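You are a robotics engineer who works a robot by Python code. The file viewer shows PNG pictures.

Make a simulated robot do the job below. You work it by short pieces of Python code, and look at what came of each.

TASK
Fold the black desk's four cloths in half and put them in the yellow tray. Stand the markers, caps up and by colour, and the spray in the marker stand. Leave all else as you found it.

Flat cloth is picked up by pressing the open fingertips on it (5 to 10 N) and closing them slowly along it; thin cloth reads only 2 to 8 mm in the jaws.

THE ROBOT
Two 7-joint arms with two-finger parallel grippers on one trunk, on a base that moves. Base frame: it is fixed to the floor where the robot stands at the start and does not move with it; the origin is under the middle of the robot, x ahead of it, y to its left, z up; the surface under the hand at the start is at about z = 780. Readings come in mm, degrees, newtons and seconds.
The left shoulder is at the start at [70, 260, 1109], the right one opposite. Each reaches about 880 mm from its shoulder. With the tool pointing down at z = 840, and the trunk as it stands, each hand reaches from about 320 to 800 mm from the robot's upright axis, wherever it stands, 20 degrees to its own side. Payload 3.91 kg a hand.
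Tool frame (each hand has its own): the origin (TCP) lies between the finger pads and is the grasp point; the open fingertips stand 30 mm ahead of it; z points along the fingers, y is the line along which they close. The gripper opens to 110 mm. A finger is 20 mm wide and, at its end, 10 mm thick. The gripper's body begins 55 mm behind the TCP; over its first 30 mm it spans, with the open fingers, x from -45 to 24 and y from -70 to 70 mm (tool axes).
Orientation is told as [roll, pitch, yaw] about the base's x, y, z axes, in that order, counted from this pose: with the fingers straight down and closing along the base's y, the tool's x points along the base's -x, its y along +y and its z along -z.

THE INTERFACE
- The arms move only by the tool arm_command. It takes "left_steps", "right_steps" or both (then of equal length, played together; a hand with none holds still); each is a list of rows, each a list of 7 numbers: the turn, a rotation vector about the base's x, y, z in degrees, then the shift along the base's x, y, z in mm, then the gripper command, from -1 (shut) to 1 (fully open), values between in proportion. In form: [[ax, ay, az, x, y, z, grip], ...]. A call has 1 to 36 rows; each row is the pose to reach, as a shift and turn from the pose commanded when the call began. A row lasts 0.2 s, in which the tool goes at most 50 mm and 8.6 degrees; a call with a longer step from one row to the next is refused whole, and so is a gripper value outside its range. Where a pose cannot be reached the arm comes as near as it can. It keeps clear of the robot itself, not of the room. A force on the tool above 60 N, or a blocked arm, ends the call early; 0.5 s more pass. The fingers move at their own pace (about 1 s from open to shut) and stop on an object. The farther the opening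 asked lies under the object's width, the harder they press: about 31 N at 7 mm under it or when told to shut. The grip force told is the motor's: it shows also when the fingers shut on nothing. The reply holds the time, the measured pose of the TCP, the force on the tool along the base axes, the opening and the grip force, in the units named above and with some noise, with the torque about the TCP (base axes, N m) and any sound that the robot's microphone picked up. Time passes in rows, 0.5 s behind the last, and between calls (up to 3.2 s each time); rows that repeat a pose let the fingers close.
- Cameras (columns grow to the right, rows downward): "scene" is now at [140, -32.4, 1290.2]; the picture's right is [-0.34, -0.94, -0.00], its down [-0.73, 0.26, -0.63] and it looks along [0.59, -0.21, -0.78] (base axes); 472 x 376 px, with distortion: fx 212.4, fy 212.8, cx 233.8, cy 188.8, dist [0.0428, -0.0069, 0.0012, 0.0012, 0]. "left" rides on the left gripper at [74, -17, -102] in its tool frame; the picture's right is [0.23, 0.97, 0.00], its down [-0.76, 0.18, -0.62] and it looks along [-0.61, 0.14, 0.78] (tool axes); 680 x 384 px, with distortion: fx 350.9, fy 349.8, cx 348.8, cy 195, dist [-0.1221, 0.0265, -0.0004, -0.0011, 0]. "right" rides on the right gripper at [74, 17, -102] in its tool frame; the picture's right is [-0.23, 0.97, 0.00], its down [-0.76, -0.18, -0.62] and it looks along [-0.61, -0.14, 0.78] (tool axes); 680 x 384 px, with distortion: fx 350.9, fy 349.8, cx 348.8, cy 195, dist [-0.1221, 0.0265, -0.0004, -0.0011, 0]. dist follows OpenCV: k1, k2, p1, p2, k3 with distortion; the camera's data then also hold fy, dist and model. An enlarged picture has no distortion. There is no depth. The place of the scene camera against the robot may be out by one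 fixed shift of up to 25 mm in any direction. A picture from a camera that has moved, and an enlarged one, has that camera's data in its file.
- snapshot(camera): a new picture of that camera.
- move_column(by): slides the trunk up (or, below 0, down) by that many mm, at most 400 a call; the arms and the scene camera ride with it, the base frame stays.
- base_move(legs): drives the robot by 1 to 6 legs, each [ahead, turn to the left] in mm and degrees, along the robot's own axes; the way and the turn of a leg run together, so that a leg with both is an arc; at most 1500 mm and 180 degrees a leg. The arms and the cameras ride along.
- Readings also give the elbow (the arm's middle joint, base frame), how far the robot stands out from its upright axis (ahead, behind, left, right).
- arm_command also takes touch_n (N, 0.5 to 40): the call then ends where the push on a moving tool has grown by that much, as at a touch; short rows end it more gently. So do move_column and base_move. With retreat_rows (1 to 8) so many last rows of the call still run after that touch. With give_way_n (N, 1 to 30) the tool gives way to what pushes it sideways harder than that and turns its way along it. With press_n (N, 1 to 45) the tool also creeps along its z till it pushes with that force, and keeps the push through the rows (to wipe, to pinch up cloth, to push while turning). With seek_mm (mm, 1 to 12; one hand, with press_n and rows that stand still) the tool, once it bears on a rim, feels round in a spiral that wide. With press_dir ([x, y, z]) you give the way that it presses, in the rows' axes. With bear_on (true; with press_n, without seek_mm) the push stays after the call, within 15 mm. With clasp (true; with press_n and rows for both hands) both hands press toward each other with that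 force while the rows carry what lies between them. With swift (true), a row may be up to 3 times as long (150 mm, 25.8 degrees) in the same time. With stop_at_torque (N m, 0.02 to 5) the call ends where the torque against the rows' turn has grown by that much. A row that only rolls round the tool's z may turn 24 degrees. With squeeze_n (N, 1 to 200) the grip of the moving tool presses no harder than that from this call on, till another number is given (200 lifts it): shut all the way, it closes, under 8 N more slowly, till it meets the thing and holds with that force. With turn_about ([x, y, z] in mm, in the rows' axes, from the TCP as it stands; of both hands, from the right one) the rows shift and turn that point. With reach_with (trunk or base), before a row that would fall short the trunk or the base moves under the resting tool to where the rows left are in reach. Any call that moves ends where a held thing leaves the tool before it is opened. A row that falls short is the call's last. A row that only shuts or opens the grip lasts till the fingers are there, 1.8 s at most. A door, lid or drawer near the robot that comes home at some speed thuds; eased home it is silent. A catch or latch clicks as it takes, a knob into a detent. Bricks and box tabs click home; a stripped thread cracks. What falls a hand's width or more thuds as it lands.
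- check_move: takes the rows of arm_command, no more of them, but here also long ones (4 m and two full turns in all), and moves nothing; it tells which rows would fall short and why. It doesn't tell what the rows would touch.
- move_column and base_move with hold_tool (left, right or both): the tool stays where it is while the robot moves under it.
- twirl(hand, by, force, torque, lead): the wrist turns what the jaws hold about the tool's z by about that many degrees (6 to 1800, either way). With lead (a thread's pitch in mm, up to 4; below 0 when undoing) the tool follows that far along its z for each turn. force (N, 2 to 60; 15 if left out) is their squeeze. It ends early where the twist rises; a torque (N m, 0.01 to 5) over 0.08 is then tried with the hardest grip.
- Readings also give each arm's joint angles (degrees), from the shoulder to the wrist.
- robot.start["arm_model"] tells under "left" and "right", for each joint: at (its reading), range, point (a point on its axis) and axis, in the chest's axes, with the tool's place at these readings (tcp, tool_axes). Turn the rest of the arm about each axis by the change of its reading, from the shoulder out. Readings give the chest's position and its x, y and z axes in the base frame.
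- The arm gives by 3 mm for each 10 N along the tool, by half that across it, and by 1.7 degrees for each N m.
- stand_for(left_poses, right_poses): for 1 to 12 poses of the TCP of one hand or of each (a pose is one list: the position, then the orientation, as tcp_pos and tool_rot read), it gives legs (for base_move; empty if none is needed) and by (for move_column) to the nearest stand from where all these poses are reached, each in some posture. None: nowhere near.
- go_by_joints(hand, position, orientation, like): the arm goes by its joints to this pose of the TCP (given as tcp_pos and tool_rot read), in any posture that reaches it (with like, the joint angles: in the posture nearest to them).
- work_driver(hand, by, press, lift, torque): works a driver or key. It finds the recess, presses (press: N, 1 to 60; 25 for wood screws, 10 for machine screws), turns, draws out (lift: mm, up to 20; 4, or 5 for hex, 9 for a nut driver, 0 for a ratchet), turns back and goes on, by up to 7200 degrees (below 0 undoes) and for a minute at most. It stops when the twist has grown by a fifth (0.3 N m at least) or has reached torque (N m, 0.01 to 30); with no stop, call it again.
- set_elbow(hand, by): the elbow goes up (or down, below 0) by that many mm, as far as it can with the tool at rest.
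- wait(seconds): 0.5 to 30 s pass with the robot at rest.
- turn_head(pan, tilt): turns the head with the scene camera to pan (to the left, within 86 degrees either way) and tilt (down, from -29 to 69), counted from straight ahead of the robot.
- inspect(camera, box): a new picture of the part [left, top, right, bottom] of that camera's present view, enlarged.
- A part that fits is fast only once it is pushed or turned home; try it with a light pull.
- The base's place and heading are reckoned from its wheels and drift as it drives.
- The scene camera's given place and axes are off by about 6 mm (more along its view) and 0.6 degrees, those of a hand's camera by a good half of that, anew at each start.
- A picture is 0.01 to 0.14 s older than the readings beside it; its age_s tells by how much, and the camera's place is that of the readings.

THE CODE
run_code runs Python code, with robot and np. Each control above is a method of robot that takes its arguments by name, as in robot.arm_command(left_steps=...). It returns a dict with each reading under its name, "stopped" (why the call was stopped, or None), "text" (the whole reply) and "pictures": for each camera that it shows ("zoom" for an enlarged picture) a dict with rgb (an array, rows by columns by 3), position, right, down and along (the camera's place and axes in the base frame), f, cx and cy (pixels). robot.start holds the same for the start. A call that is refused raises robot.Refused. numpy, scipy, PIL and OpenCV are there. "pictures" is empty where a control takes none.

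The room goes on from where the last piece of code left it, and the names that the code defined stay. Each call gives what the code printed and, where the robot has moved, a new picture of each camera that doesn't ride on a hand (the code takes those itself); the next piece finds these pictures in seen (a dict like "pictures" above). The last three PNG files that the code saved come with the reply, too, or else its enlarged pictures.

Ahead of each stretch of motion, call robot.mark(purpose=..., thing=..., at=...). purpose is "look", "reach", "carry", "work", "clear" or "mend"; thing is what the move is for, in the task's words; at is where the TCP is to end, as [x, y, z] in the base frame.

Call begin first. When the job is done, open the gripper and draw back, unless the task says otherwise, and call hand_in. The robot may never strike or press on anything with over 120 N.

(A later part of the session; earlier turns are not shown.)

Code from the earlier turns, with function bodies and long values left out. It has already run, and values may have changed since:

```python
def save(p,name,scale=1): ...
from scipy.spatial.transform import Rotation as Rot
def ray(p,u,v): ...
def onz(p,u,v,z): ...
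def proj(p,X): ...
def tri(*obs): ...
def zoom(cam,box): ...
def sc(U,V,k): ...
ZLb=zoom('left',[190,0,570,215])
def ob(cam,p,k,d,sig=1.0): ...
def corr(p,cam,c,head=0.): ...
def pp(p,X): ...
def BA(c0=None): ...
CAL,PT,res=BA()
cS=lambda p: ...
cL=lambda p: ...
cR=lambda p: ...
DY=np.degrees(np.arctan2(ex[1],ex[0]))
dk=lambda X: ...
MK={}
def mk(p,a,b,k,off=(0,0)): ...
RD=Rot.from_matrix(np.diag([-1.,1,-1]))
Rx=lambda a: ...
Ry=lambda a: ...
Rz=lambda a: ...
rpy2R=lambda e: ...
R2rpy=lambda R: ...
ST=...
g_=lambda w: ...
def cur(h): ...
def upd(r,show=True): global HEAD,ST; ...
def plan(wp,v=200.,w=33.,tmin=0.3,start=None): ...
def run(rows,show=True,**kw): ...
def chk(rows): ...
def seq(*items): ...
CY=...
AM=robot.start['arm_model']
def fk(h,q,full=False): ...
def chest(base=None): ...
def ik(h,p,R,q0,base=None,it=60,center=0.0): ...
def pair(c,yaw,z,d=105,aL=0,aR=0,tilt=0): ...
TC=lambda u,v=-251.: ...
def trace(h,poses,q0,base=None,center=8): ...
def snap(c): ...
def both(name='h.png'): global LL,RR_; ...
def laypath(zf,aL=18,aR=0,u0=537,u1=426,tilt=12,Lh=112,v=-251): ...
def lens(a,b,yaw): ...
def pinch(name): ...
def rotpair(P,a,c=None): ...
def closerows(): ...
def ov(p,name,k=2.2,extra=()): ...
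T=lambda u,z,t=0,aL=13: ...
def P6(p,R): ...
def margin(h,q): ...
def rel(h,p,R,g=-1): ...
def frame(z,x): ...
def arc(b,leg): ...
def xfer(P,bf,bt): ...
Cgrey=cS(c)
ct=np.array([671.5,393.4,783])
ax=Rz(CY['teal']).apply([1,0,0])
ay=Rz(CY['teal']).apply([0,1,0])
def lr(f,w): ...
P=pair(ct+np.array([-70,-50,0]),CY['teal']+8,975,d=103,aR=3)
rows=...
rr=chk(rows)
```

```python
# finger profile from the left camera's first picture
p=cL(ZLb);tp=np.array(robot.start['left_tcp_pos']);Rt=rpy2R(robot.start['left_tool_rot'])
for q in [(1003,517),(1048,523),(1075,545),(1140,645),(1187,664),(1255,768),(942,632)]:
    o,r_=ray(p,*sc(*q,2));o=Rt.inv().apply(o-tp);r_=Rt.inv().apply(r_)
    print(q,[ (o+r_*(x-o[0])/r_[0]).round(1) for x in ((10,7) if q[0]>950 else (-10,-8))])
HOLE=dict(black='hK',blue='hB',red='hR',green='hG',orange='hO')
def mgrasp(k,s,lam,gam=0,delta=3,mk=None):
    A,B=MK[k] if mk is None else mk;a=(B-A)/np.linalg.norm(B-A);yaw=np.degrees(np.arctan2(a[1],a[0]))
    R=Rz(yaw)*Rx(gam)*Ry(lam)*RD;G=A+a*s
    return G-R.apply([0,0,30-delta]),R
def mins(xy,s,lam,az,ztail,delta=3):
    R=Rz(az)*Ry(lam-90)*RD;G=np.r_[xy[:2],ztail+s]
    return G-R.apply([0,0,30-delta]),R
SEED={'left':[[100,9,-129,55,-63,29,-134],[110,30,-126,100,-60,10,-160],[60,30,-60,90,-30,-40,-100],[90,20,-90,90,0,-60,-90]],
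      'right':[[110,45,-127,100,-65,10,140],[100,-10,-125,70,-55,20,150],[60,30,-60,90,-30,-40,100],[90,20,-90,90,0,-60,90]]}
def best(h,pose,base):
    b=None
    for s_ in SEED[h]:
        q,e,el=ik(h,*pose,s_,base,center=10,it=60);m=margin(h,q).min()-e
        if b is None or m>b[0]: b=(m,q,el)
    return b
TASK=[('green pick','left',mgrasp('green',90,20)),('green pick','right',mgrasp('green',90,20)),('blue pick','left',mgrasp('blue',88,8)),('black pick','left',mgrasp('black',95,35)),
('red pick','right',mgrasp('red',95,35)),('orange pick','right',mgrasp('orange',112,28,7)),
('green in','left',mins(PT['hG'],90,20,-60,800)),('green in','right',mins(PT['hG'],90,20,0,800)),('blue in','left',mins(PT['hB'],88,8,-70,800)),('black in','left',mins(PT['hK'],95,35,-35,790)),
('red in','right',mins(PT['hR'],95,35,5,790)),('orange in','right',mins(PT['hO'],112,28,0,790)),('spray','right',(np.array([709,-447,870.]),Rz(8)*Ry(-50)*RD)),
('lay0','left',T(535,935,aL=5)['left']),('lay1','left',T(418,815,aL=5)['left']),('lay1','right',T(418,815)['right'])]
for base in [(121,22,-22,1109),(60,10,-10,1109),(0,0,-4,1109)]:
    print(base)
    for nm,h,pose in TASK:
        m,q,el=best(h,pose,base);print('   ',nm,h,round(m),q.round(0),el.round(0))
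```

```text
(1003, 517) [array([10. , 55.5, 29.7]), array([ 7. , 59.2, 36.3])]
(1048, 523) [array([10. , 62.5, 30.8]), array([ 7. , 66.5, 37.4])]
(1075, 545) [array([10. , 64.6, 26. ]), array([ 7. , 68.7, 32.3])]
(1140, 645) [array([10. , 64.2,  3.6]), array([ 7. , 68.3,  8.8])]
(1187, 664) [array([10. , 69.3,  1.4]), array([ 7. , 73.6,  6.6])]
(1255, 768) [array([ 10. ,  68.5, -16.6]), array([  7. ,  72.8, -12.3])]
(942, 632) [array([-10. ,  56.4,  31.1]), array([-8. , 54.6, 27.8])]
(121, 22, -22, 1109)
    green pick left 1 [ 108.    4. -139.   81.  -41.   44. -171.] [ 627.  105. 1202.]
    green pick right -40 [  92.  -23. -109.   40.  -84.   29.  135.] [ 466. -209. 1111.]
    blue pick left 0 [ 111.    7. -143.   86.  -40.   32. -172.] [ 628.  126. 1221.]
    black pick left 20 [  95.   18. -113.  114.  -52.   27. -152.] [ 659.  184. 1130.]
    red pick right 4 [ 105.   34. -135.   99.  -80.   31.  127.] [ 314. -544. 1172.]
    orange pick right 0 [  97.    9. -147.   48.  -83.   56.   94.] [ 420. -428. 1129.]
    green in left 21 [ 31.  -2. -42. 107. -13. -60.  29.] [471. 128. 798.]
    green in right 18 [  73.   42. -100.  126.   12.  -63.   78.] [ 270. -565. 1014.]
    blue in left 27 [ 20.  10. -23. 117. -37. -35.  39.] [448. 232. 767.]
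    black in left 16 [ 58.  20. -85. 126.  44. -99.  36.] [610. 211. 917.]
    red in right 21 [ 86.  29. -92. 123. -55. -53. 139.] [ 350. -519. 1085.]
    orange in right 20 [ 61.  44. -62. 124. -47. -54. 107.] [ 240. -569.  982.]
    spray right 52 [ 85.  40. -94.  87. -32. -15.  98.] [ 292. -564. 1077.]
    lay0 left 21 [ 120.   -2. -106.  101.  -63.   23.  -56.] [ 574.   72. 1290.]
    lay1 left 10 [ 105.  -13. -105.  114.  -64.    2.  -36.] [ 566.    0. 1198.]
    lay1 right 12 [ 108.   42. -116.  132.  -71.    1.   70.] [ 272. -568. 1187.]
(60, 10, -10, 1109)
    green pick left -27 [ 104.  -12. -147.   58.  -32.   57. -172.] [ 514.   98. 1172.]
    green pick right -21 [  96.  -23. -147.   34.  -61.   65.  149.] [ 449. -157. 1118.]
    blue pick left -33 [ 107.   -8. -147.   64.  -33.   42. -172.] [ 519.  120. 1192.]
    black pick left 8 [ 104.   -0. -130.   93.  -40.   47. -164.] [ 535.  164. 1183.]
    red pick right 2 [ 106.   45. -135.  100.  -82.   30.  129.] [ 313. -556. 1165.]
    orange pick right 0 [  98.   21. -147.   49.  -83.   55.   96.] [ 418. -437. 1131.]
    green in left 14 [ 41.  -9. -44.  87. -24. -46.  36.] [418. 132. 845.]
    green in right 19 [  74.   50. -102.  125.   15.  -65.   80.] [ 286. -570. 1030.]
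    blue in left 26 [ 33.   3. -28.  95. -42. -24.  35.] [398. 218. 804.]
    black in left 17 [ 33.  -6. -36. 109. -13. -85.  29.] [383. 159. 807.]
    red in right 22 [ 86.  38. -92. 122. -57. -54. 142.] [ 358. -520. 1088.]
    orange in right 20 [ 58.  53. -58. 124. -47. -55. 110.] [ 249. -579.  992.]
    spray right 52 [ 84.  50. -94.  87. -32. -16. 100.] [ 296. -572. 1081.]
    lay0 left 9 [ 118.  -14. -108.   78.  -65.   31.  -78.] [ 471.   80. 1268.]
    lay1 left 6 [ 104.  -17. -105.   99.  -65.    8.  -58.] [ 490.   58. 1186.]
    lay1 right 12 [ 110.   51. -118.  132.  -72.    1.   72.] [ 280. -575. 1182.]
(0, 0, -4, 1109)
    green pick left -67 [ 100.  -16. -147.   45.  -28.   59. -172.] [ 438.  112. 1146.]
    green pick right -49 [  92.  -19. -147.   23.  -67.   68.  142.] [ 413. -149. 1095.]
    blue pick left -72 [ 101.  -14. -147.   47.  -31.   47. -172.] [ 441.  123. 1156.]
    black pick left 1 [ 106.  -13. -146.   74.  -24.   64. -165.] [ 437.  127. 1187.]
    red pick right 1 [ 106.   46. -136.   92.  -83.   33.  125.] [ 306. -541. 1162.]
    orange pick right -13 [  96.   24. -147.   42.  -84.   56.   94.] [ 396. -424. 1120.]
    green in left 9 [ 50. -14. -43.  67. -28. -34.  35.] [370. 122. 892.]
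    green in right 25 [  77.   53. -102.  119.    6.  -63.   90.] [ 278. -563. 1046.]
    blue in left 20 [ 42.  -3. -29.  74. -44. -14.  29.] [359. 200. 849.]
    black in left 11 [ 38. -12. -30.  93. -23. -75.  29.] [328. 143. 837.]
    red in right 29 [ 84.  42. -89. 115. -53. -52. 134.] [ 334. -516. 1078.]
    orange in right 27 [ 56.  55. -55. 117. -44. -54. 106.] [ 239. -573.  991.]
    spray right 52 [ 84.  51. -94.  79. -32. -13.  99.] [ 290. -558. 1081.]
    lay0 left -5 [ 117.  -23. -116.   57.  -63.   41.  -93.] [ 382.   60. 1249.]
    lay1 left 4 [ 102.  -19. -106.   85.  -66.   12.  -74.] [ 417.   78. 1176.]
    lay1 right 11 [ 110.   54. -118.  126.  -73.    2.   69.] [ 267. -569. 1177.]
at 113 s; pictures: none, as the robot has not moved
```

```python
import time
def sweep(h,pose,base,q0):
    """walk the arm's self-motion both ways from a solution"""
    out=[];cp,cRm=chest(base);rg=np.array(AM[h]['range'])
    q,e,el=ik(h,*pose,q0,base,center=10,it=50)
    if e>1: return [(-e,q,el)]
    out.append((margin(h,q).min(),q,el))
    for sg in (1,-1):
        qq=q.copy();prev=None
        for i in range(14):
            P,Rt,pts,axs=fk(h,qq,True);J=np.vstack([np.cross(axs,P-pts).T,200*axs.T]);n=np.linalg.svd(J)[2][-1]
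            n=n*sg if prev is None and n[0]>=0 else (-n*sg if prev is None else n*np.sign(n@prev));prev=n
            q2=qq+n*14
            if margin(h,q2).min()<0: break
            qq,e,el=ik(h,*pose,q2,base,it=8)
            if e>1: break
            out.append((margin(h,qq).min(),qq,el))
    return out
def best(h,pose,base,zel=960):
    al=[]
    for s_ in SEED[h][::2]: al+=sweep(h,pose,base,s_)
    ok=[a for a in al if a[2][2]>zel] or [(-99,*al[0][1:])]
    return max(ok,key=lambda a:a[0])
TASK=[('green pick','left',mgrasp('green',90,20)),('blue pick','left',mgrasp('blue',88,8)),('black pick','left',mgrasp('black',95,35)),
('red pick','right',mgrasp('red',95,35)),('orange pick','right',mgrasp('orange',112,28,7)),
('green in','left',mins(PT['hG'],90,20,-60,800)),('blue in','left',mins(PT['hB'],88,8,-70,800)),('black in','left',mins(PT['hK'],95,35,-50,790)),
('red in','right',mins(PT['hR'],95,35,5,790)),('orange in','right',mins(PT['hO'],112,28,0,790)),('spray','right',(np.array([709,-447,870.]),Rz(8)*Ry(-50)*RD)),
('lay0','left',T(535,935,aL=5)['left']),('lay1','left',T(418,815,aL=5)['left']),('lay1','right',T(418,815)['right'])]
t0=time.time()
for base in [(121,22,-22,1109),(121,22,-22,1230),(121,22,-30,1230),(121,22,-15,1230)]:
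    print(base)
    for nm,h,pose in TASK:
        m,q,el=best(h,pose,base);print('   ',nm,h,round(m),q.round(0),el.round(0))
print(time.time()-t0)
```

```text
(121, 22, -22, 1109)
    green pick left 1 [ 110.    2. -146.   82.  -32.   46. -166.] [ 619.   95. 1214.]
    blue pick left 0 [ 111.    7. -143.   86.  -40.   32. -172.] [ 628.  126. 1221.]
    black pick left 23 [ 102.   15. -124.  115.  -40.   29. -149.] [ 651.  166. 1168.]
    red pick right 4 [ 105.   34. -135.   99.  -80.   31.  127.] [ 314. -544. 1172.]
    orange pick right 0 [  97.    9. -147.   48.  -83.   56.   94.] [ 420. -428. 1129.]
    green in left 37 [ 69.  15. -90. 107.  -7. -57.  83.] [632. 166. 978.]
    blue in left 27 [  77.   31. -118.  117.   35.  -35.   65.] [ 650.  273. 1017.]
    black in left 17 [ 91.  23. -98. 127. -63. -56. 155.] [ 662.  211. 1110.]
    red in right 21 [ 79.  29. -83. 123. -62. -54. 137.] [ 346. -518. 1049.]
    orange in right 20 [ 59.  43. -59. 124. -49. -54. 107.] [ 239. -566.  974.]
    spray right 52 [ 85.  40. -95.  87. -32. -15.  98.] [ 292. -564. 1078.]
    lay0 left 21 [ 120.   -2. -106.  101.  -63.   23.  -56.] [ 574.   72. 1290.]
    lay1 left 11 [ 99. -12. -99. 113. -73.   0. -37.] [ 577.    3. 1164.]
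    lay1 right 12 [ 108.   42. -116.  132.  -71.    1.   70.] [ 272. -568. 1187.]
(121, 22, -22, 1230)
    green pick left 0 [  94.   -0. -146.   70.  -34.   40. -172.] [ 628.   78. 1230.]
    blue pick left -5 [  97.    4. -147.   77.  -34.   25. -172.] [ 637.  102. 1249.]
    black pick left 13 [  89.   10. -133.  102.  -35.   23. -159.] [ 648.  135. 1201.]
    red pick right 9 [  90.   29. -138.   86.  -70.   25.  125.] [ 342. -527. 1205.]
    orange pick right -11 [  83.    8. -147.   39.  -71.   53.  100.] [ 420. -416. 1161.]
    green in left 36 [ 55.  13. -95.  94.  17. -45.  60.] [ 587.  173. 1011.]
    blue in left 42 [ 50.  30. -99. 102.  29. -19.  51.] [ 585.  293. 1006.]
    black in left 27 [ 38.  28. -64. 117. -19. -65.  69.] [548. 292. 964.]
    red in right 31 [ 36.  28. -56. 113. -26. -60.  69.] [ 234. -468.  960.]
    orange in right 30 [  75.   43. -116.  114.   14.  -50.   85.] [ 263. -571. 1141.]
    spray right 59 [ 65.  36. -82.  76. -25. -16.  80.] [ 286. -540. 1095.]
    lay0 left 19 [ 104.   -4. -109.  100.  -64.    8.  -58.] [ 604.   50. 1309.]
    lay1 left 10 [  85.  -13. -111.  104.  -68.  -13.  -46.] [ 573.   -4. 1188.]
    lay1 right 22 [  93.   38. -124.  122.  -61.  -15.   61.] [ 298. -561. 1228.]
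(121, 22, -30, 1230)
    green pick left 0 [  95.   13. -142.   80.  -38.   32. -172.] [ 668.   83. 1235.]
    blue pick left 0 [  98.   15. -147.   86.  -35.   19. -172.] [ 673.  101. 1257.]
    black pick left 14 [  88.   20. -133.  110.  -35.   17. -157.] [ 680.  126. 1195.]
    red pick right 7 [  89.   16. -140.   76.  -71.   31.  120.] [ 330. -495. 1201.]
    orange pick right -37 [  87.    1. -147.   45.  -61.   51.  111.] [ 382. -420. 1183.]
    green in left 43 [  56.   21. -100.  101.   27.  -50.   59.] [ 626.  156. 1024.]
    blue in left 37 [  51.   38. -106.  107.   41.  -22.   50.] [ 625.  273. 1025.]
    black in left -18 [ 100.    2. -147.  125.  -44.  -74. -172.] [ 635.   18. 1273.]
    red in right 38 [ 43.  20. -63. 106. -26. -56.  69.] [ 223. -457.  972.]
    orange in right 37 [ 37.  29. -55. 107. -17. -47.  59.] [ 162. -491.  969.]
    spray right 46 [ 70.  23. -91.  65. -23. -10.  81.] [ 285. -511. 1107.]
    lay0 left 26 [ 109.    3. -117.  110.  -56.    7.  -49.] [ 623.   26. 1342.]
    lay1 left 16 [  86.   -7. -113.  111.  -67.  -16.  -38.] [ 595.  -37. 1193.]
    lay1 right 23 [  92.   28. -122.  115.  -61.  -10.   57.] [ 274. -546. 1229.]
(121, 22, -15, 1230)
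    green pick left -8 [  92.  -10. -147.   62.  -33.   45. -172.] [ 594.   82. 1219.]
    blue pick left -13 [  95.   -6. -147.   69.  -34.   29. -172.] [ 605.  106. 1240.]
    black pick left 10 [  89.    1. -132.   95.  -38.   29. -162.] [ 618.  144. 1200.]
    red pick right 11 [  89.   41. -136.   93.  -71.   20.  127.] [ 350. -549. 1204.]
    orange pick right 6 [  83.   21. -135.   45.  -78.   41.   98.] [ 436. -449. 1165.]
    green in left 28 [ 52.   5. -91.  88.  11. -40.  58.] [547. 181. 998.]
    blue in left 46 [ 48.  23. -93.  96.  19. -15.  51.] [546. 301. 990.]
    black in left 33 [ 44.  21. -70. 111. -23. -61.  72.] [537. 294. 978.]
    red in right 24 [ 33.  36. -55. 120. -21. -63.  71.] [ 253. -491.  971.]
    orange in right 24 [  74.   52. -119.  120.   24.  -52.   79.] [ 283. -580. 1144.]
    spray right 59 [ 62.  47. -82.  85. -22. -19.  83.] [ 295. -560. 1104.]
    lay0 left 12 [ 103.  -11. -107.   91.  -65.   10.  -65.] [ 575.   62. 1301.]
    lay1 left 6 [  78.  -17. -103.   96.  -78.  -16.  -56.] [ 550.   31. 1147.]
    lay1 right 16 [  90.   49. -121.  128.  -65.  -19.   63.] [ 309. -576. 1212.]
1.729276418685913
at 113 s; pictures: none, as the robot has not moved
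```

```python
FL=Rot.from_euler('z',180,degrees=True)
fl=lambda P:(P[0],P[1]*FL)
TASK=[('green pick','left',fl(mgrasp('green',88,10))),('green in','left',fl(mins(PT['hG'],88,10,-55,798))),('blue pick','left',fl(mgrasp('blue',74,0))),('blue in','left',fl(mins(PT['hB'],74,0,-65,806))),('black pick','left',fl(mgrasp('black',95,30))),('black in','left',fl(mins(PT['hK'],95,30,-45,790))),
('red pick','right',mgrasp('red',100,32)),('red in','right',mins(PT['hR'],100,32,5,792)),('orange pick','right',mgrasp('orange',112,25,7)),('orange in','right',mins(PT['hO'],112,25,0,792)),('spray','right',(np.array([709,-447,870.]),Rz(8)*Ry(-50)*RD)),
('lay0','left',T(535,935,aL=10)['left']),('lay1','left',T(418,815,aL=10)['left']),('lay1','right',T(418,815)['right'])]
for base in [(121,22,-17,1109),(121,22,-17,1170),(121,22,-17,1230),(121,22,-12,1170)]:
    print(base)
    for nm,h,pose in TASK:
        m,q,el=best(h,pose,base,980);print('   ',nm,h,round(m),q.round(0),el.round(0))
```

```text
(121, 22, -17, 1109)
    green pick left 24 [ 103.    2. -122.   80.  -60.   28.    3.] [ 617.  129. 1177.]
    green in left 28 [  74.    5. -112.  100.   32.  -56. -110.] [611. 148. 994.]
    blue pick left 23 [ 104.    7. -122.   86.  -61.   15.    2.] [ 625.  161. 1183.]
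    blue in left 19 [  76.   19. -128.  109.   56.  -33. -121.] [627. 242. 999.]
    black pick left 31 [  97.   11. -113.  112.  -53.   25.   28.] [ 636.  182. 1144.]
    black in left 21 [  90.   15. -100.  123.  -62.  -64.  -23.] [ 641.  206. 1103.]
    red pick right 5 [ 111.   41. -142.  107.  -72.   28.  132.] [ 319. -554. 1192.]
    red in right 15 [ 81.  35. -86. 129. -62. -59. 142.] [ 365. -526. 1060.]
    orange pick right 5 [ 101.   25. -136.   66.  -79.   42.  106.] [ 404. -485. 1155.]
    orange in right 15 [ 62.  54. -70. 129. -32. -57. 102.] [ 240. -588. 1003.]
    spray right 51 [ 84.  48. -93.  92. -33. -18.  99.] [ 297. -577. 1077.]
    lay0 left 19 [ 117.   -4. -102.   99.  -62.   20.  -59.] [ 570.  100. 1275.]
    lay1 left 10 [ 97. -13. -97. 113. -73.  -4. -42.] [ 574.   36. 1149.]
    lay1 right 7 [ 121.   42. -137.  137.  -57.   -2.   72.] [ 296. -552. 1240.]
(121, 22, -17, 1170)
    green pick left 23 [  94.    1. -121.   75.  -61.   22.   -1.] [ 621.  123. 1183.]
    green in left 28 [  62.    5. -108.   93.   37.  -48. -123.] [580. 157. 982.]
    blue pick left 23 [  95.    7. -120.   82.  -61.    9.   -1.] [ 632.  158. 1188.]
    blue in left 25 [  64.   20. -122.  100.   53.  -25. -124.] [602. 253. 997.]
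    black pick left 30 [  89.   10. -116.  107.  -54.   20.   22.] [ 635.  175. 1152.]
    black in left 24 [ 70.  23. -95. 120. -25. -70. -72.] [ 622.  265. 1044.]
    red pick right 9 [ 100.   41. -138.  101.  -71.   22.  131.] [ 330. -556. 1200.]
    red in right 20 [ 52.  37. -65. 124. -43. -64. 102.] [ 300. -519.  984.]
    orange pick right 7 [  95.   23. -140.   62.  -71.   42.  109.] [ 414. -476. 1178.]
    orange in right 20 [  87.   50. -126.  124.   20.  -55.   86.] [ 283. -584. 1137.]
    spray right 55 [ 75.  47. -92.  88. -26. -18.  93.] [ 297. -570. 1097.]
    lay0 left 18 [ 109.   -5. -104.  100.  -63.   11.  -60.] [ 587.   89. 1286.]
    lay1 left 10 [  87.  -13. -100.  109.  -74.  -13.  -47.] [ 576.   35. 1145.]
    lay1 right 11 [ 108.   43. -134.  133.  -57.  -10.   68.] [ 314. -560. 1241.]
(121, 22, -17, 1230)
    green pick left 22 [  86.    0. -119.   67.  -62.   17.   -7.] [ 616.  116. 1187.]
    green in left 27 [  52.    4. -104.   84.   38.  -38. -128.] [546. 160. 993.]
    blue pick left 23 [  89.    5. -124.   76.  -57.    7.   -4.] [ 628.  145. 1206.]
    blue in left 42 [  49.   21. -105.   91.   42.  -13. -130.] [551. 274. 983.]
    black pick left 29 [  81.    9. -117.   99.  -55.   16.   16.] [ 628.  169. 1160.]
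    black in left 31 [  52.   24.  -93.  113.   14.  -65. -118.] [ 571.  288. 1010.]
    red pick right 13 [  90.   40. -134.   93.  -70.   18.  128.] [ 338. -551. 1207.]
    red in right 25 [  78.   35. -121.  119.   10.  -61.   94.] [ 356. -526. 1149.]
    orange pick right 10 [  86.   21. -137.   51.  -71.   41.  105.] [ 422. -461. 1181.]
    orange in right 26 [  70.   49. -117.  118.   30.  -50.   73.] [ 270. -576. 1127.]
    spray right 61 [ 63.  44. -82.  82. -23. -18.  82.] [ 292. -555. 1100.]
    lay0 left 18 [ 101.   -5. -105.   98.  -64.    4.  -63.] [ 598.   82. 1291.]
    lay1 left 9 [  82.  -14. -109.  103.  -67.  -18.  -52.] [ 570.   34. 1171.]
    lay1 right 18 [  90.   46. -121.  126.  -64.  -18.   63.] [ 306. -573. 1215.]
(121, 22, -12, 1170)
    green pick left 17 [  93.   -6. -121.   66.  -63.   25.   -7.] [ 594.  118. 1175.]
    green in left 23 [  62.   -0. -107.   88.   32.  -45. -119.] [560. 164. 984.]
    blue pick left 22 [  94.   -0. -120.   74.  -62.   12.   -6.] [ 607.  154. 1182.]
    blue in left 31 [  62.   16. -116.   97.   44.  -22. -123.] [574. 271. 983.]
    black pick left 26 [  90.    3. -116.  101.  -55.   24.   19.] [ 613.  178. 1157.]
    black in left 29 [ 70.  18. -94. 115. -24. -66. -76.] [ 599.  275. 1039.]
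    red pick right 9 [ 101.   50. -138.  105.  -73.   19.  132.] [ 334. -569. 1195.]
    red in right 15 [ 49.  42. -61. 129. -46. -67. 106.] [ 315. -525.  985.]
    orange pick right 10 [  96.   33. -137.   70.  -71.   37.  112.] [ 418. -499. 1185.]
    orange in right 16 [  83.   57. -125.  128.   27.  -56.   78.] [ 289. -591. 1125.]
    spray right 51 [ 61.  54. -71.  93. -33. -23.  87.] [ 292. -575. 1061.]
    lay0 left 13 [104.  -9. -97.  93. -71.  10. -68.] [ 574.   97. 1256.]
    lay1 left 6 [ 86. -17. -99. 104. -75. -12. -52.] [ 558.   52. 1139.]
    lay1 right 7 [ 110.   50. -137.  137.  -58.  -13.   70.] [ 326. -568. 1236.]
at 113 s; pictures: none, as the robot has not moved
```

```python
b0=np.array(ST['robot x, y, heading']);ROT=-39
T=lambda u,z,t=0,aL=8:pair(TC(u),DY,z,d=103,aL=aL,aR=0,tilt=t)
c0=(cur('left')[0]+cur('right')[0])/2
cb=np.r_[ST['chest position'][:2],0];c1=cb+Rz(-ROT).apply(TC(530)-cb);print(c0,c1)
y0=CY['teal']+8;y1=DY-ROT
items=[(pair(c0+(c1-c0)*f+np.array([-12*np.sin(np.pi*f),0,0]),y0+(y1-y0)*f,974,d=103,aL=8*f,aR=3*(1-f)),0) for f in (0.33,0.66,1)]
rows=plan(seq(*items),v=170);rr=chk(rows)
H=items[-1][0];bb=b0+[0,0,ROT]
lay=[T(540,946),T(533,930),T(500,912),T(461,880),T(432,847),T(418,822)]
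print(robot.check_move(left_steps=[rel('left',*H['left'])]+[rel('left',*rotpair(P,-ROT,cb)['left']) for P in lay],right_steps=[rel('right',*H['right'])]+[rel('right',*rotpair(P,-ROT,cb)['right']) for P in lay])['text'])
```

```text
[ 601.2  343.  1001. ] [616.7  27.    0. ]
10 rows: every row is in reach
every row is in reach
at 113 s; pictures: scene
```

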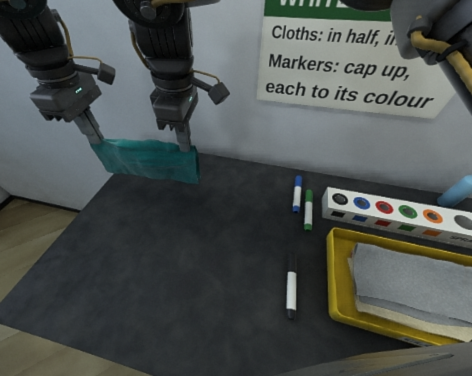

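```python
robot.mark(purpose='carry',thing='teal cloth',at=T(418,822)['left'][0].round().tolist())
r=run(rows)
if r['stopped'] is None:
    r=upd(robot.base_move(legs=[[0,ROT]]));print(r['robot x, y, heading'],r['chest position'])
both();Sx=snap('scene');save(Sx,'s.png',3)
```

```text
t 115.2 stopped: None
  left [555.0, 114.8, 1004.0] [0.0, 8.4, 125.4] F [0.1, 0.0, -0.2] w 3.0 31.5 q [121.1, -2.9, -99.3, 99.1, -65.7, 24.8, -58.4]
  right [676.1, -56.8, 1003.8] [0.2, -0.2, 125.1] F [0.0, 0.2, -0.1] w 2.3 31.3 q [129.9, 34.2, -120.6, 110.6, -72.7, 28.1, 57.8]
   ["left joints allow a turn about the tool's z of: [120.0, -230.0]", "right joints allow a turn about the tool's z of: [110.0, -230.0]"] chest z 1110.3
t 118.1 stopped: None
  left [515.1, -187.8, 1004.2] [0.1, 8.3, 84.9] F [0.1, -0.2, -0.1] w 3.0 30.7 q [121.1, -2.8, -99.3, 99.0, -65.7, 24.9, -58.8]
  right [497.5, -397.6, 1003.9] [0.2, -0.2, 85.0] F [0.0, 0.2, 0.0] w 2.3 30.9 q [129.8, 34.2, -120.5, 110.5, -72.8, 28.2, 57.6]
   [] chest z 1110.3
[121.6, 17.5, -19.5] [121.4, 18.4, 1110.3]
at 119 s; pictures: scene, h.png, s.png
```

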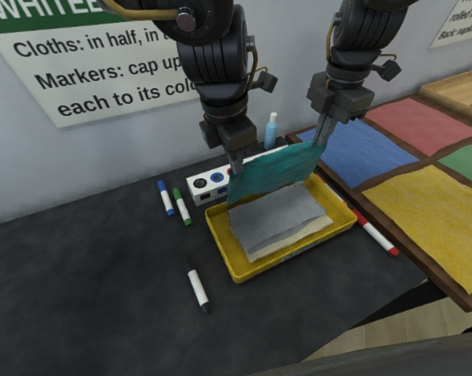

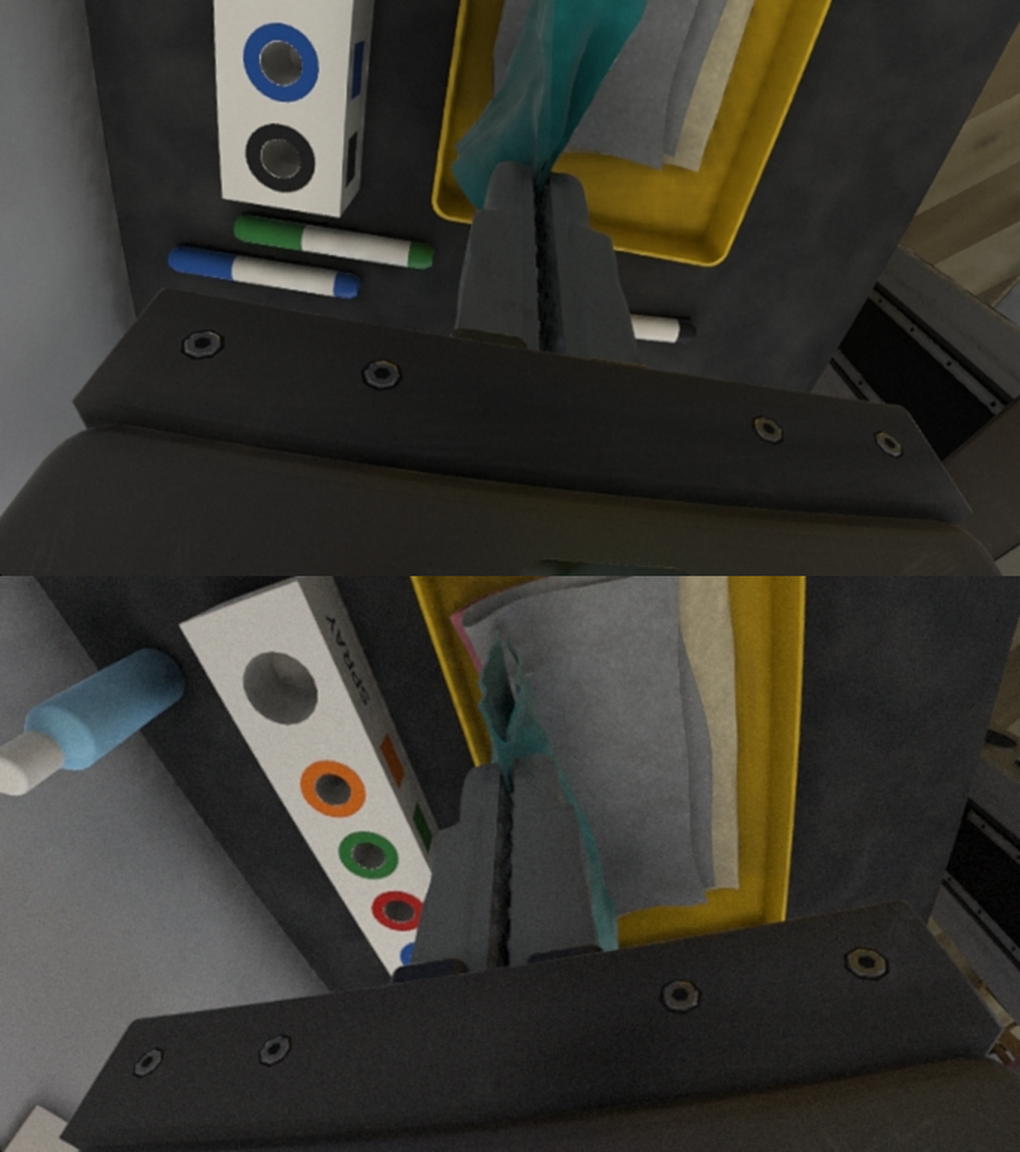

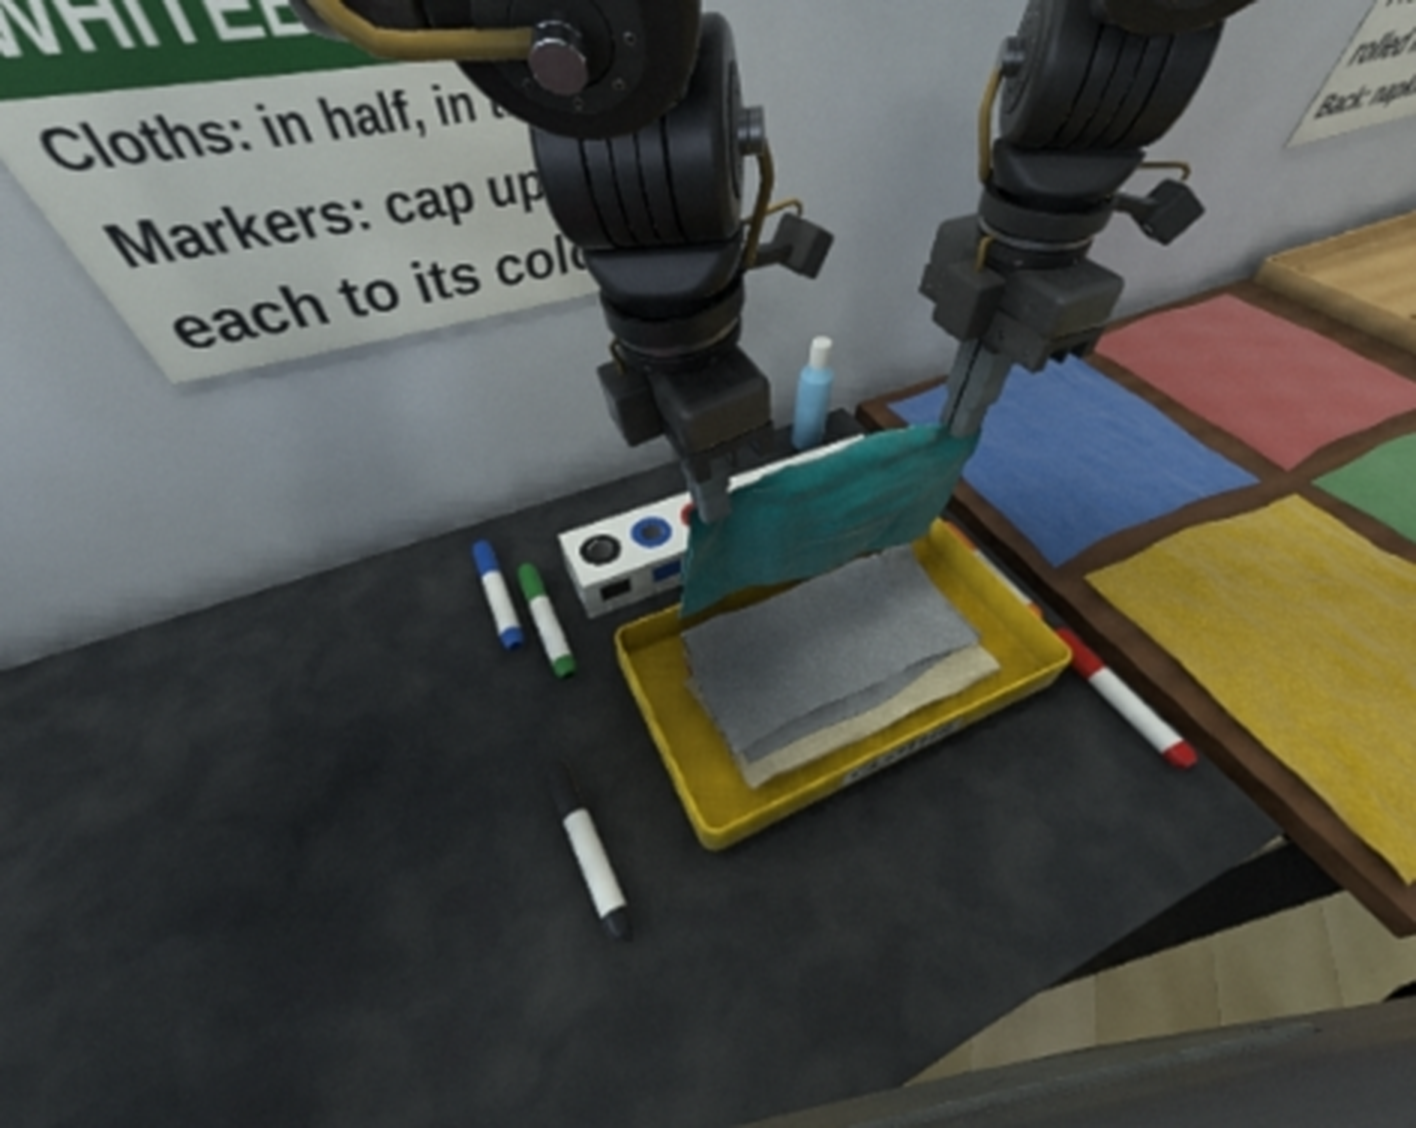

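```python
for n,p,q in [('hB',cL(LL),(281,62)),('hK',cL(LL),(280,158)),('hS',cR(RR_),(280,112)),('hO',cR(RR_),(333,213)),('hG',cR(RR_),(368,279)),('hK',cS(Sx),(600,549)),('hB',cS(Sx),(651,532))]:
    print(n,onz(p,*sc(*q,1.5 if p['f']>300 else 3),828.7)-PT[n])
print('grey near-left top corner',tri((cL(LL),*sc(663,167,1.5)),(cS(Sx),*sc(742,754,3))))
print('cream near-left',tri((cL(LL),*sc(699,171,1.5)),(cS(Sx),*sc(752,787,3))))
print('grey fold right',tri((cR(RR_),*sc(463,50,1.5)),(Cgrey,*sc(724,235,2.2))),'left',tri((cS(Sx),*sc(683,635,3)),(Cgrey,*sc(248,311,2.2))))
```

```text
hB [ 0.4 -0.1 -0. ]
hK [ 0.4 -0.  -0. ]
hS [ 0.6 -1.  -0. ]
hO [ 0.4 -0.4 -0. ]
hG [ 0.6 -0.6 -0.1]
hK [ 4.2  1.7 -0. ]
hB [ 3.7  2.  -0. ]
grey near-left top corner (array([ 418.7, -162. ,  803.1]), [0.7, 0.7])
cream near-left (array([ 393.5, -158.8,  796.3]), [2.0, 2.0])
grey fold right (array([ 521.2, -415.2,  817.8]), [0.2, 0.2]) left (array([ 529.7, -171.5,  817.6]), [0.5, 0.5])
at 119 s; pictures: none, as the robot has not moved
```

```python
items=[(T(539,950),0,0.5),(T(535,930),0,0.45),(T(504,911),0,0.5),(T(463,879),0,0.6),(T(433,844),0,0.55),(T(420,816),0,0.6)]
rows=plan(seq(*items),v=180);rr=chk(rows)
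if 'every row' in rr['text']:
    r=run(rows)
    both();c=zoom('scene',[190,155,375,295]);save(c,'c.png',2.2)
```

```text
16 rows: every row is in reach
t 124.1 stopped: None
  left [408.8, -172.2, 845.7] [-0.1, 7.8, 86.2] F [0.0, -0.2, -0.1] w 3.0 31.3 q [104.9, -13.2, -104.9, 114.4, -62.8, -0.4, -37.6]
  right [394.2, -382.3, 846.1] [-0.2, 0.0, 85.8] F [0.0, 0.1, 0.0] w 2.3 30.9 q [113.6, 42.5, -125.3, 135.0, -64.6, -0.7, 72.1]
   ["left joints allow a turn about the tool's z of: [140.0, -210.0]", "right joints allow a turn about the tool's z of: [100.0, -240.0]"] chest z 1111.0
at 124 s; pictures: scene, h.png, c.png
```

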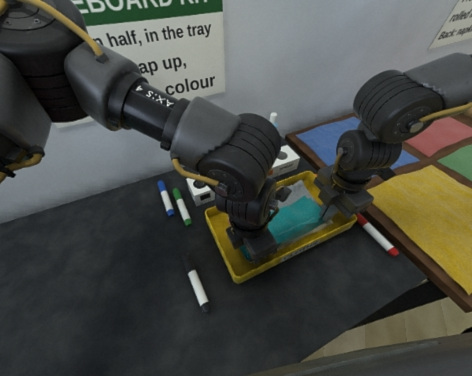

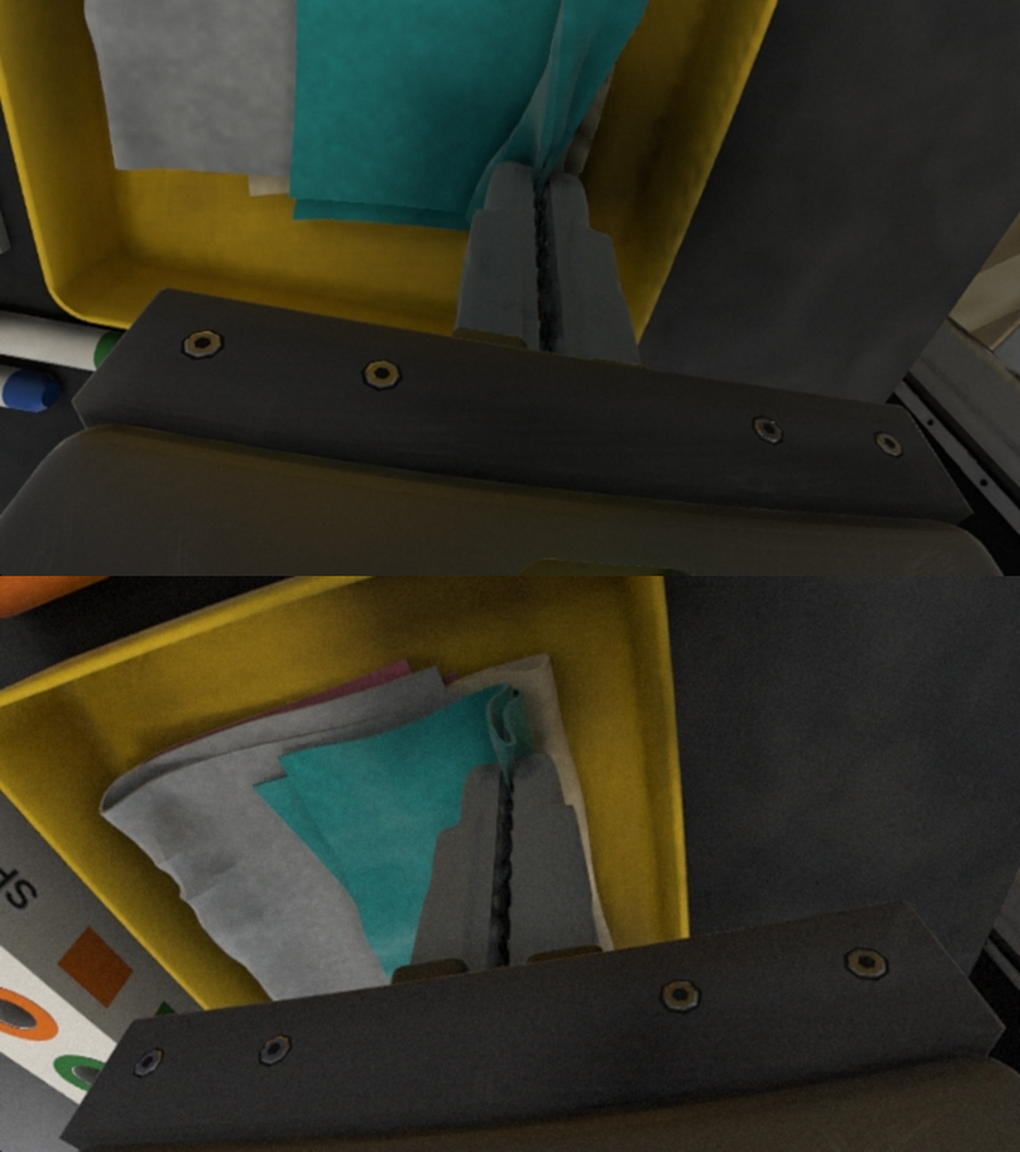

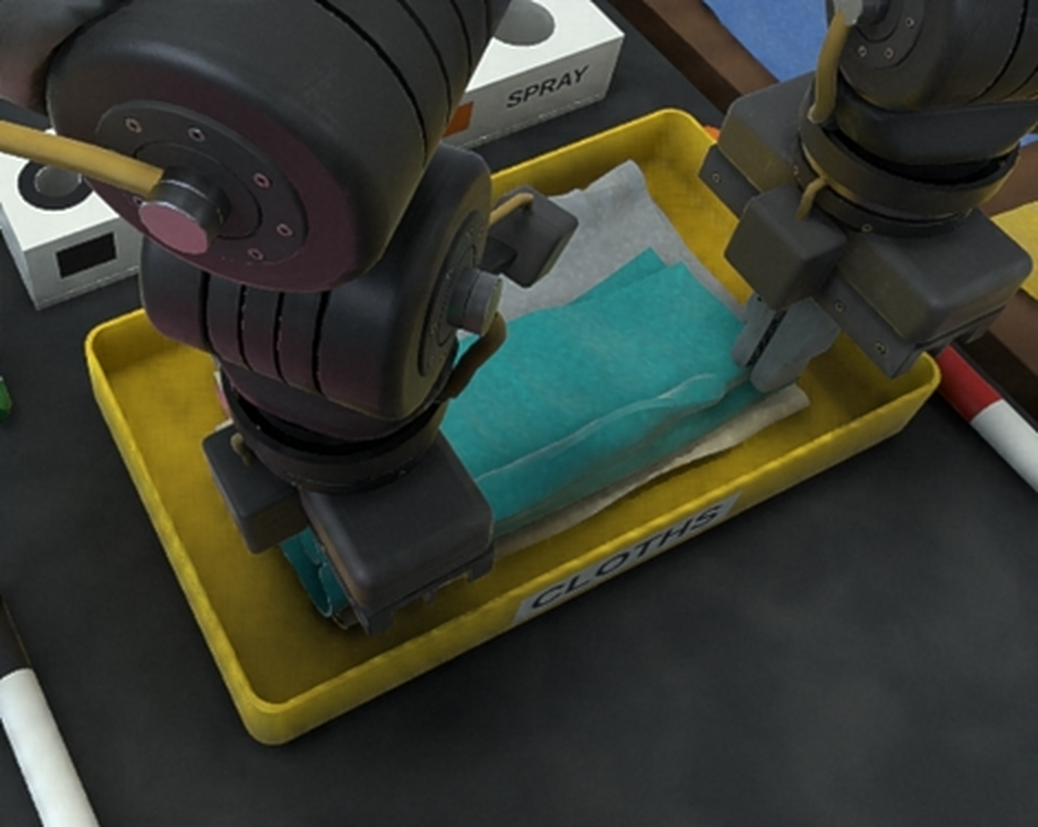

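```python
print('R top',[dk(tri((cR(RR_),*sc(*a,1.5)),(cS(c),*sc(*b,2.2)))[0]) for a,b in (((279,181),(685,262)),((255,208),(648,248)))])
print('L',[dk(onz(cL(LL),*sc(*q,1.5),811)) for q in [(291,198),(295,218),(297,10),(640,20)]])
a=zoom('left',[150,0,470,180]);b=zoom('right',[130,30,430,200]);c2=zoom('scene',[225,190,335,280])
save(a,'a.png',1.7);save(b,'b.png',1.7);save(c2,'c.png',2.2)
```

```text
R top [array([ 493.6, -374. ,  795.5]), array([ 510.5, -365.4,  791.3])]
L [array([ 490. , -131.6,  811. ]), array([ 488.6, -125.3,  811. ]), array([ 490.2, -184.1,  811. ]), array([ 403.8, -200.6,  811. ])]
at 124 s; pictures: a.png, b.png, c.png
```

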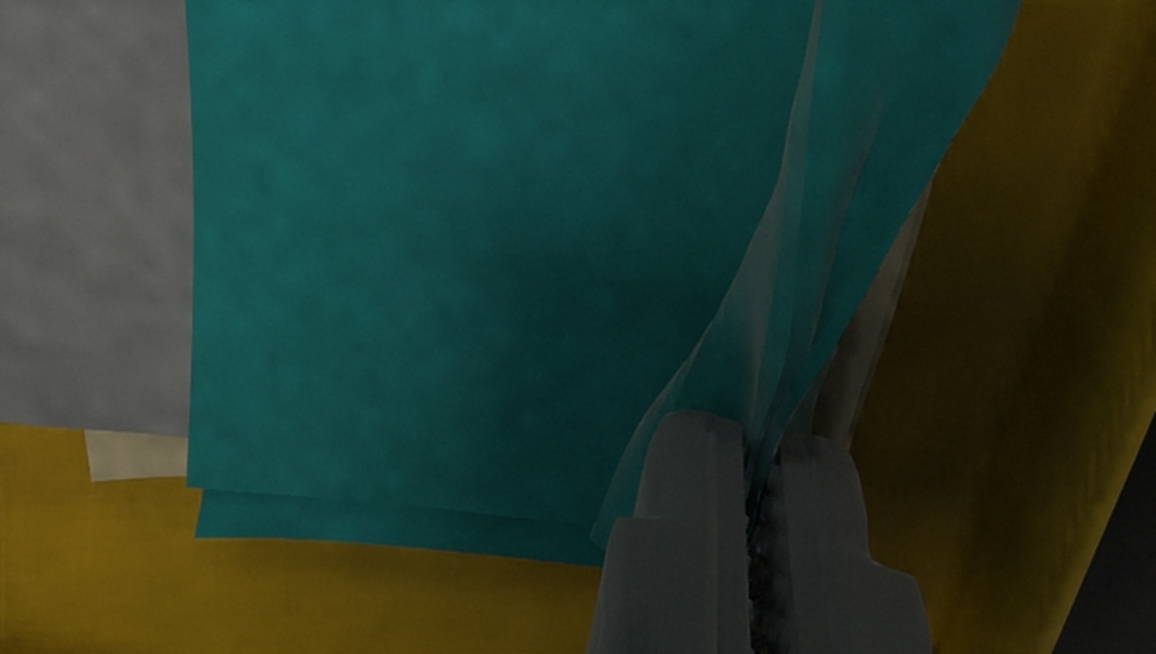

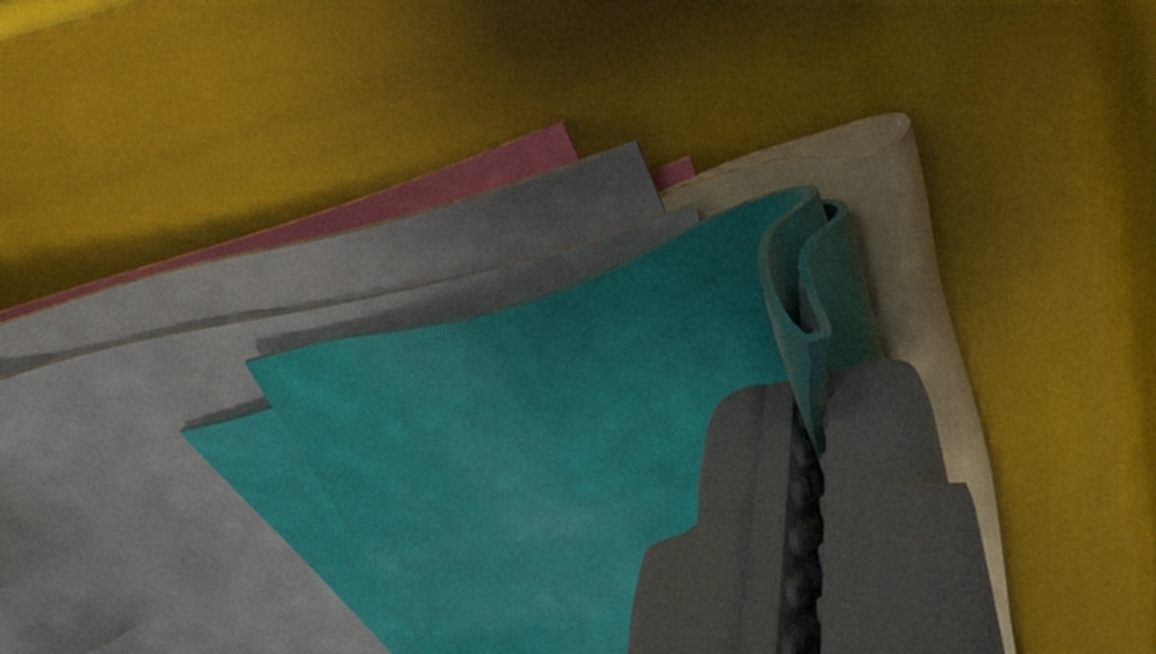

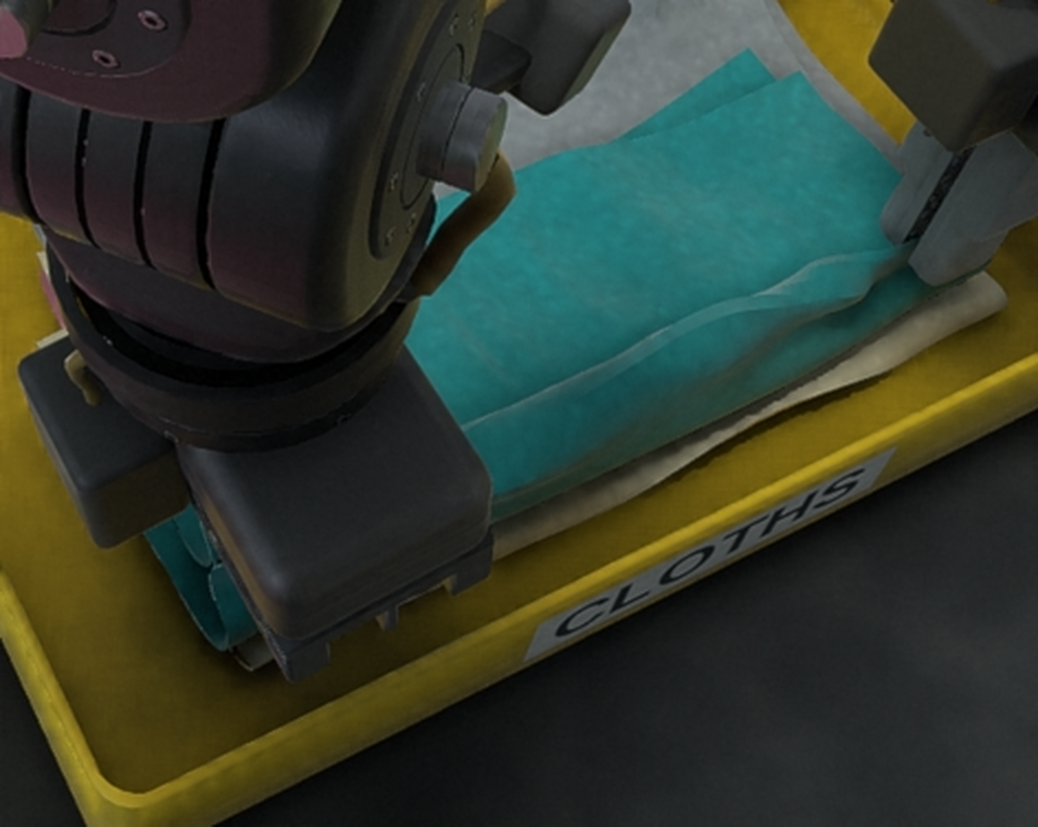

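```python
items=[(T(448,868),0,0.6),(T(503,920),0,0.6),(T(543,932),0,0.6),(T(541,921),0,0.6),(T(532,911),0,0.45),(T(505,891),0,0.5),(T(468,861),0,0.55),(T(439,832),0,0.55),(T(422,815),0,0.6)]
rows=plan(seq(*items),v=180);rr=chk(rows)
if 'every row' in rr['text']:
    robot.mark(purpose='mend',thing='teal cloth',at=items[-1][0]['left'][0].round().tolist())
    r=run(rows)
    both();c=zoom('scene',[190,155,375,295]);save(c,'c.png',2.2)
```

```text
26 rows: every row is in reach
t 129.8 stopped: None
  left [411.2, -172.4, 844.5] [0.2, 8.3, 85.8] F [0.1, 0.1, 0.0] w 3.0 31.0 q [105.2, -12.8, -105.5, 114.4, -61.5, -0.5, -38.5]
  right [397.2, -381.7, 845.3] [0.1, 0.0, 86.2] F [-0.1, 0.1, 0.0] w 2.3 31.3 q [113.9, 41.9, -125.8, 134.3, -64.2, -0.2, 71.4]
   ["left joints allow a turn about the tool's z of: [140.0, -210.0]", "right joints allow a turn about the tool's z of: [100.0, -240.0]"] chest z 1110.2
at 130 s; pictures: scene, h.png, c.png
```

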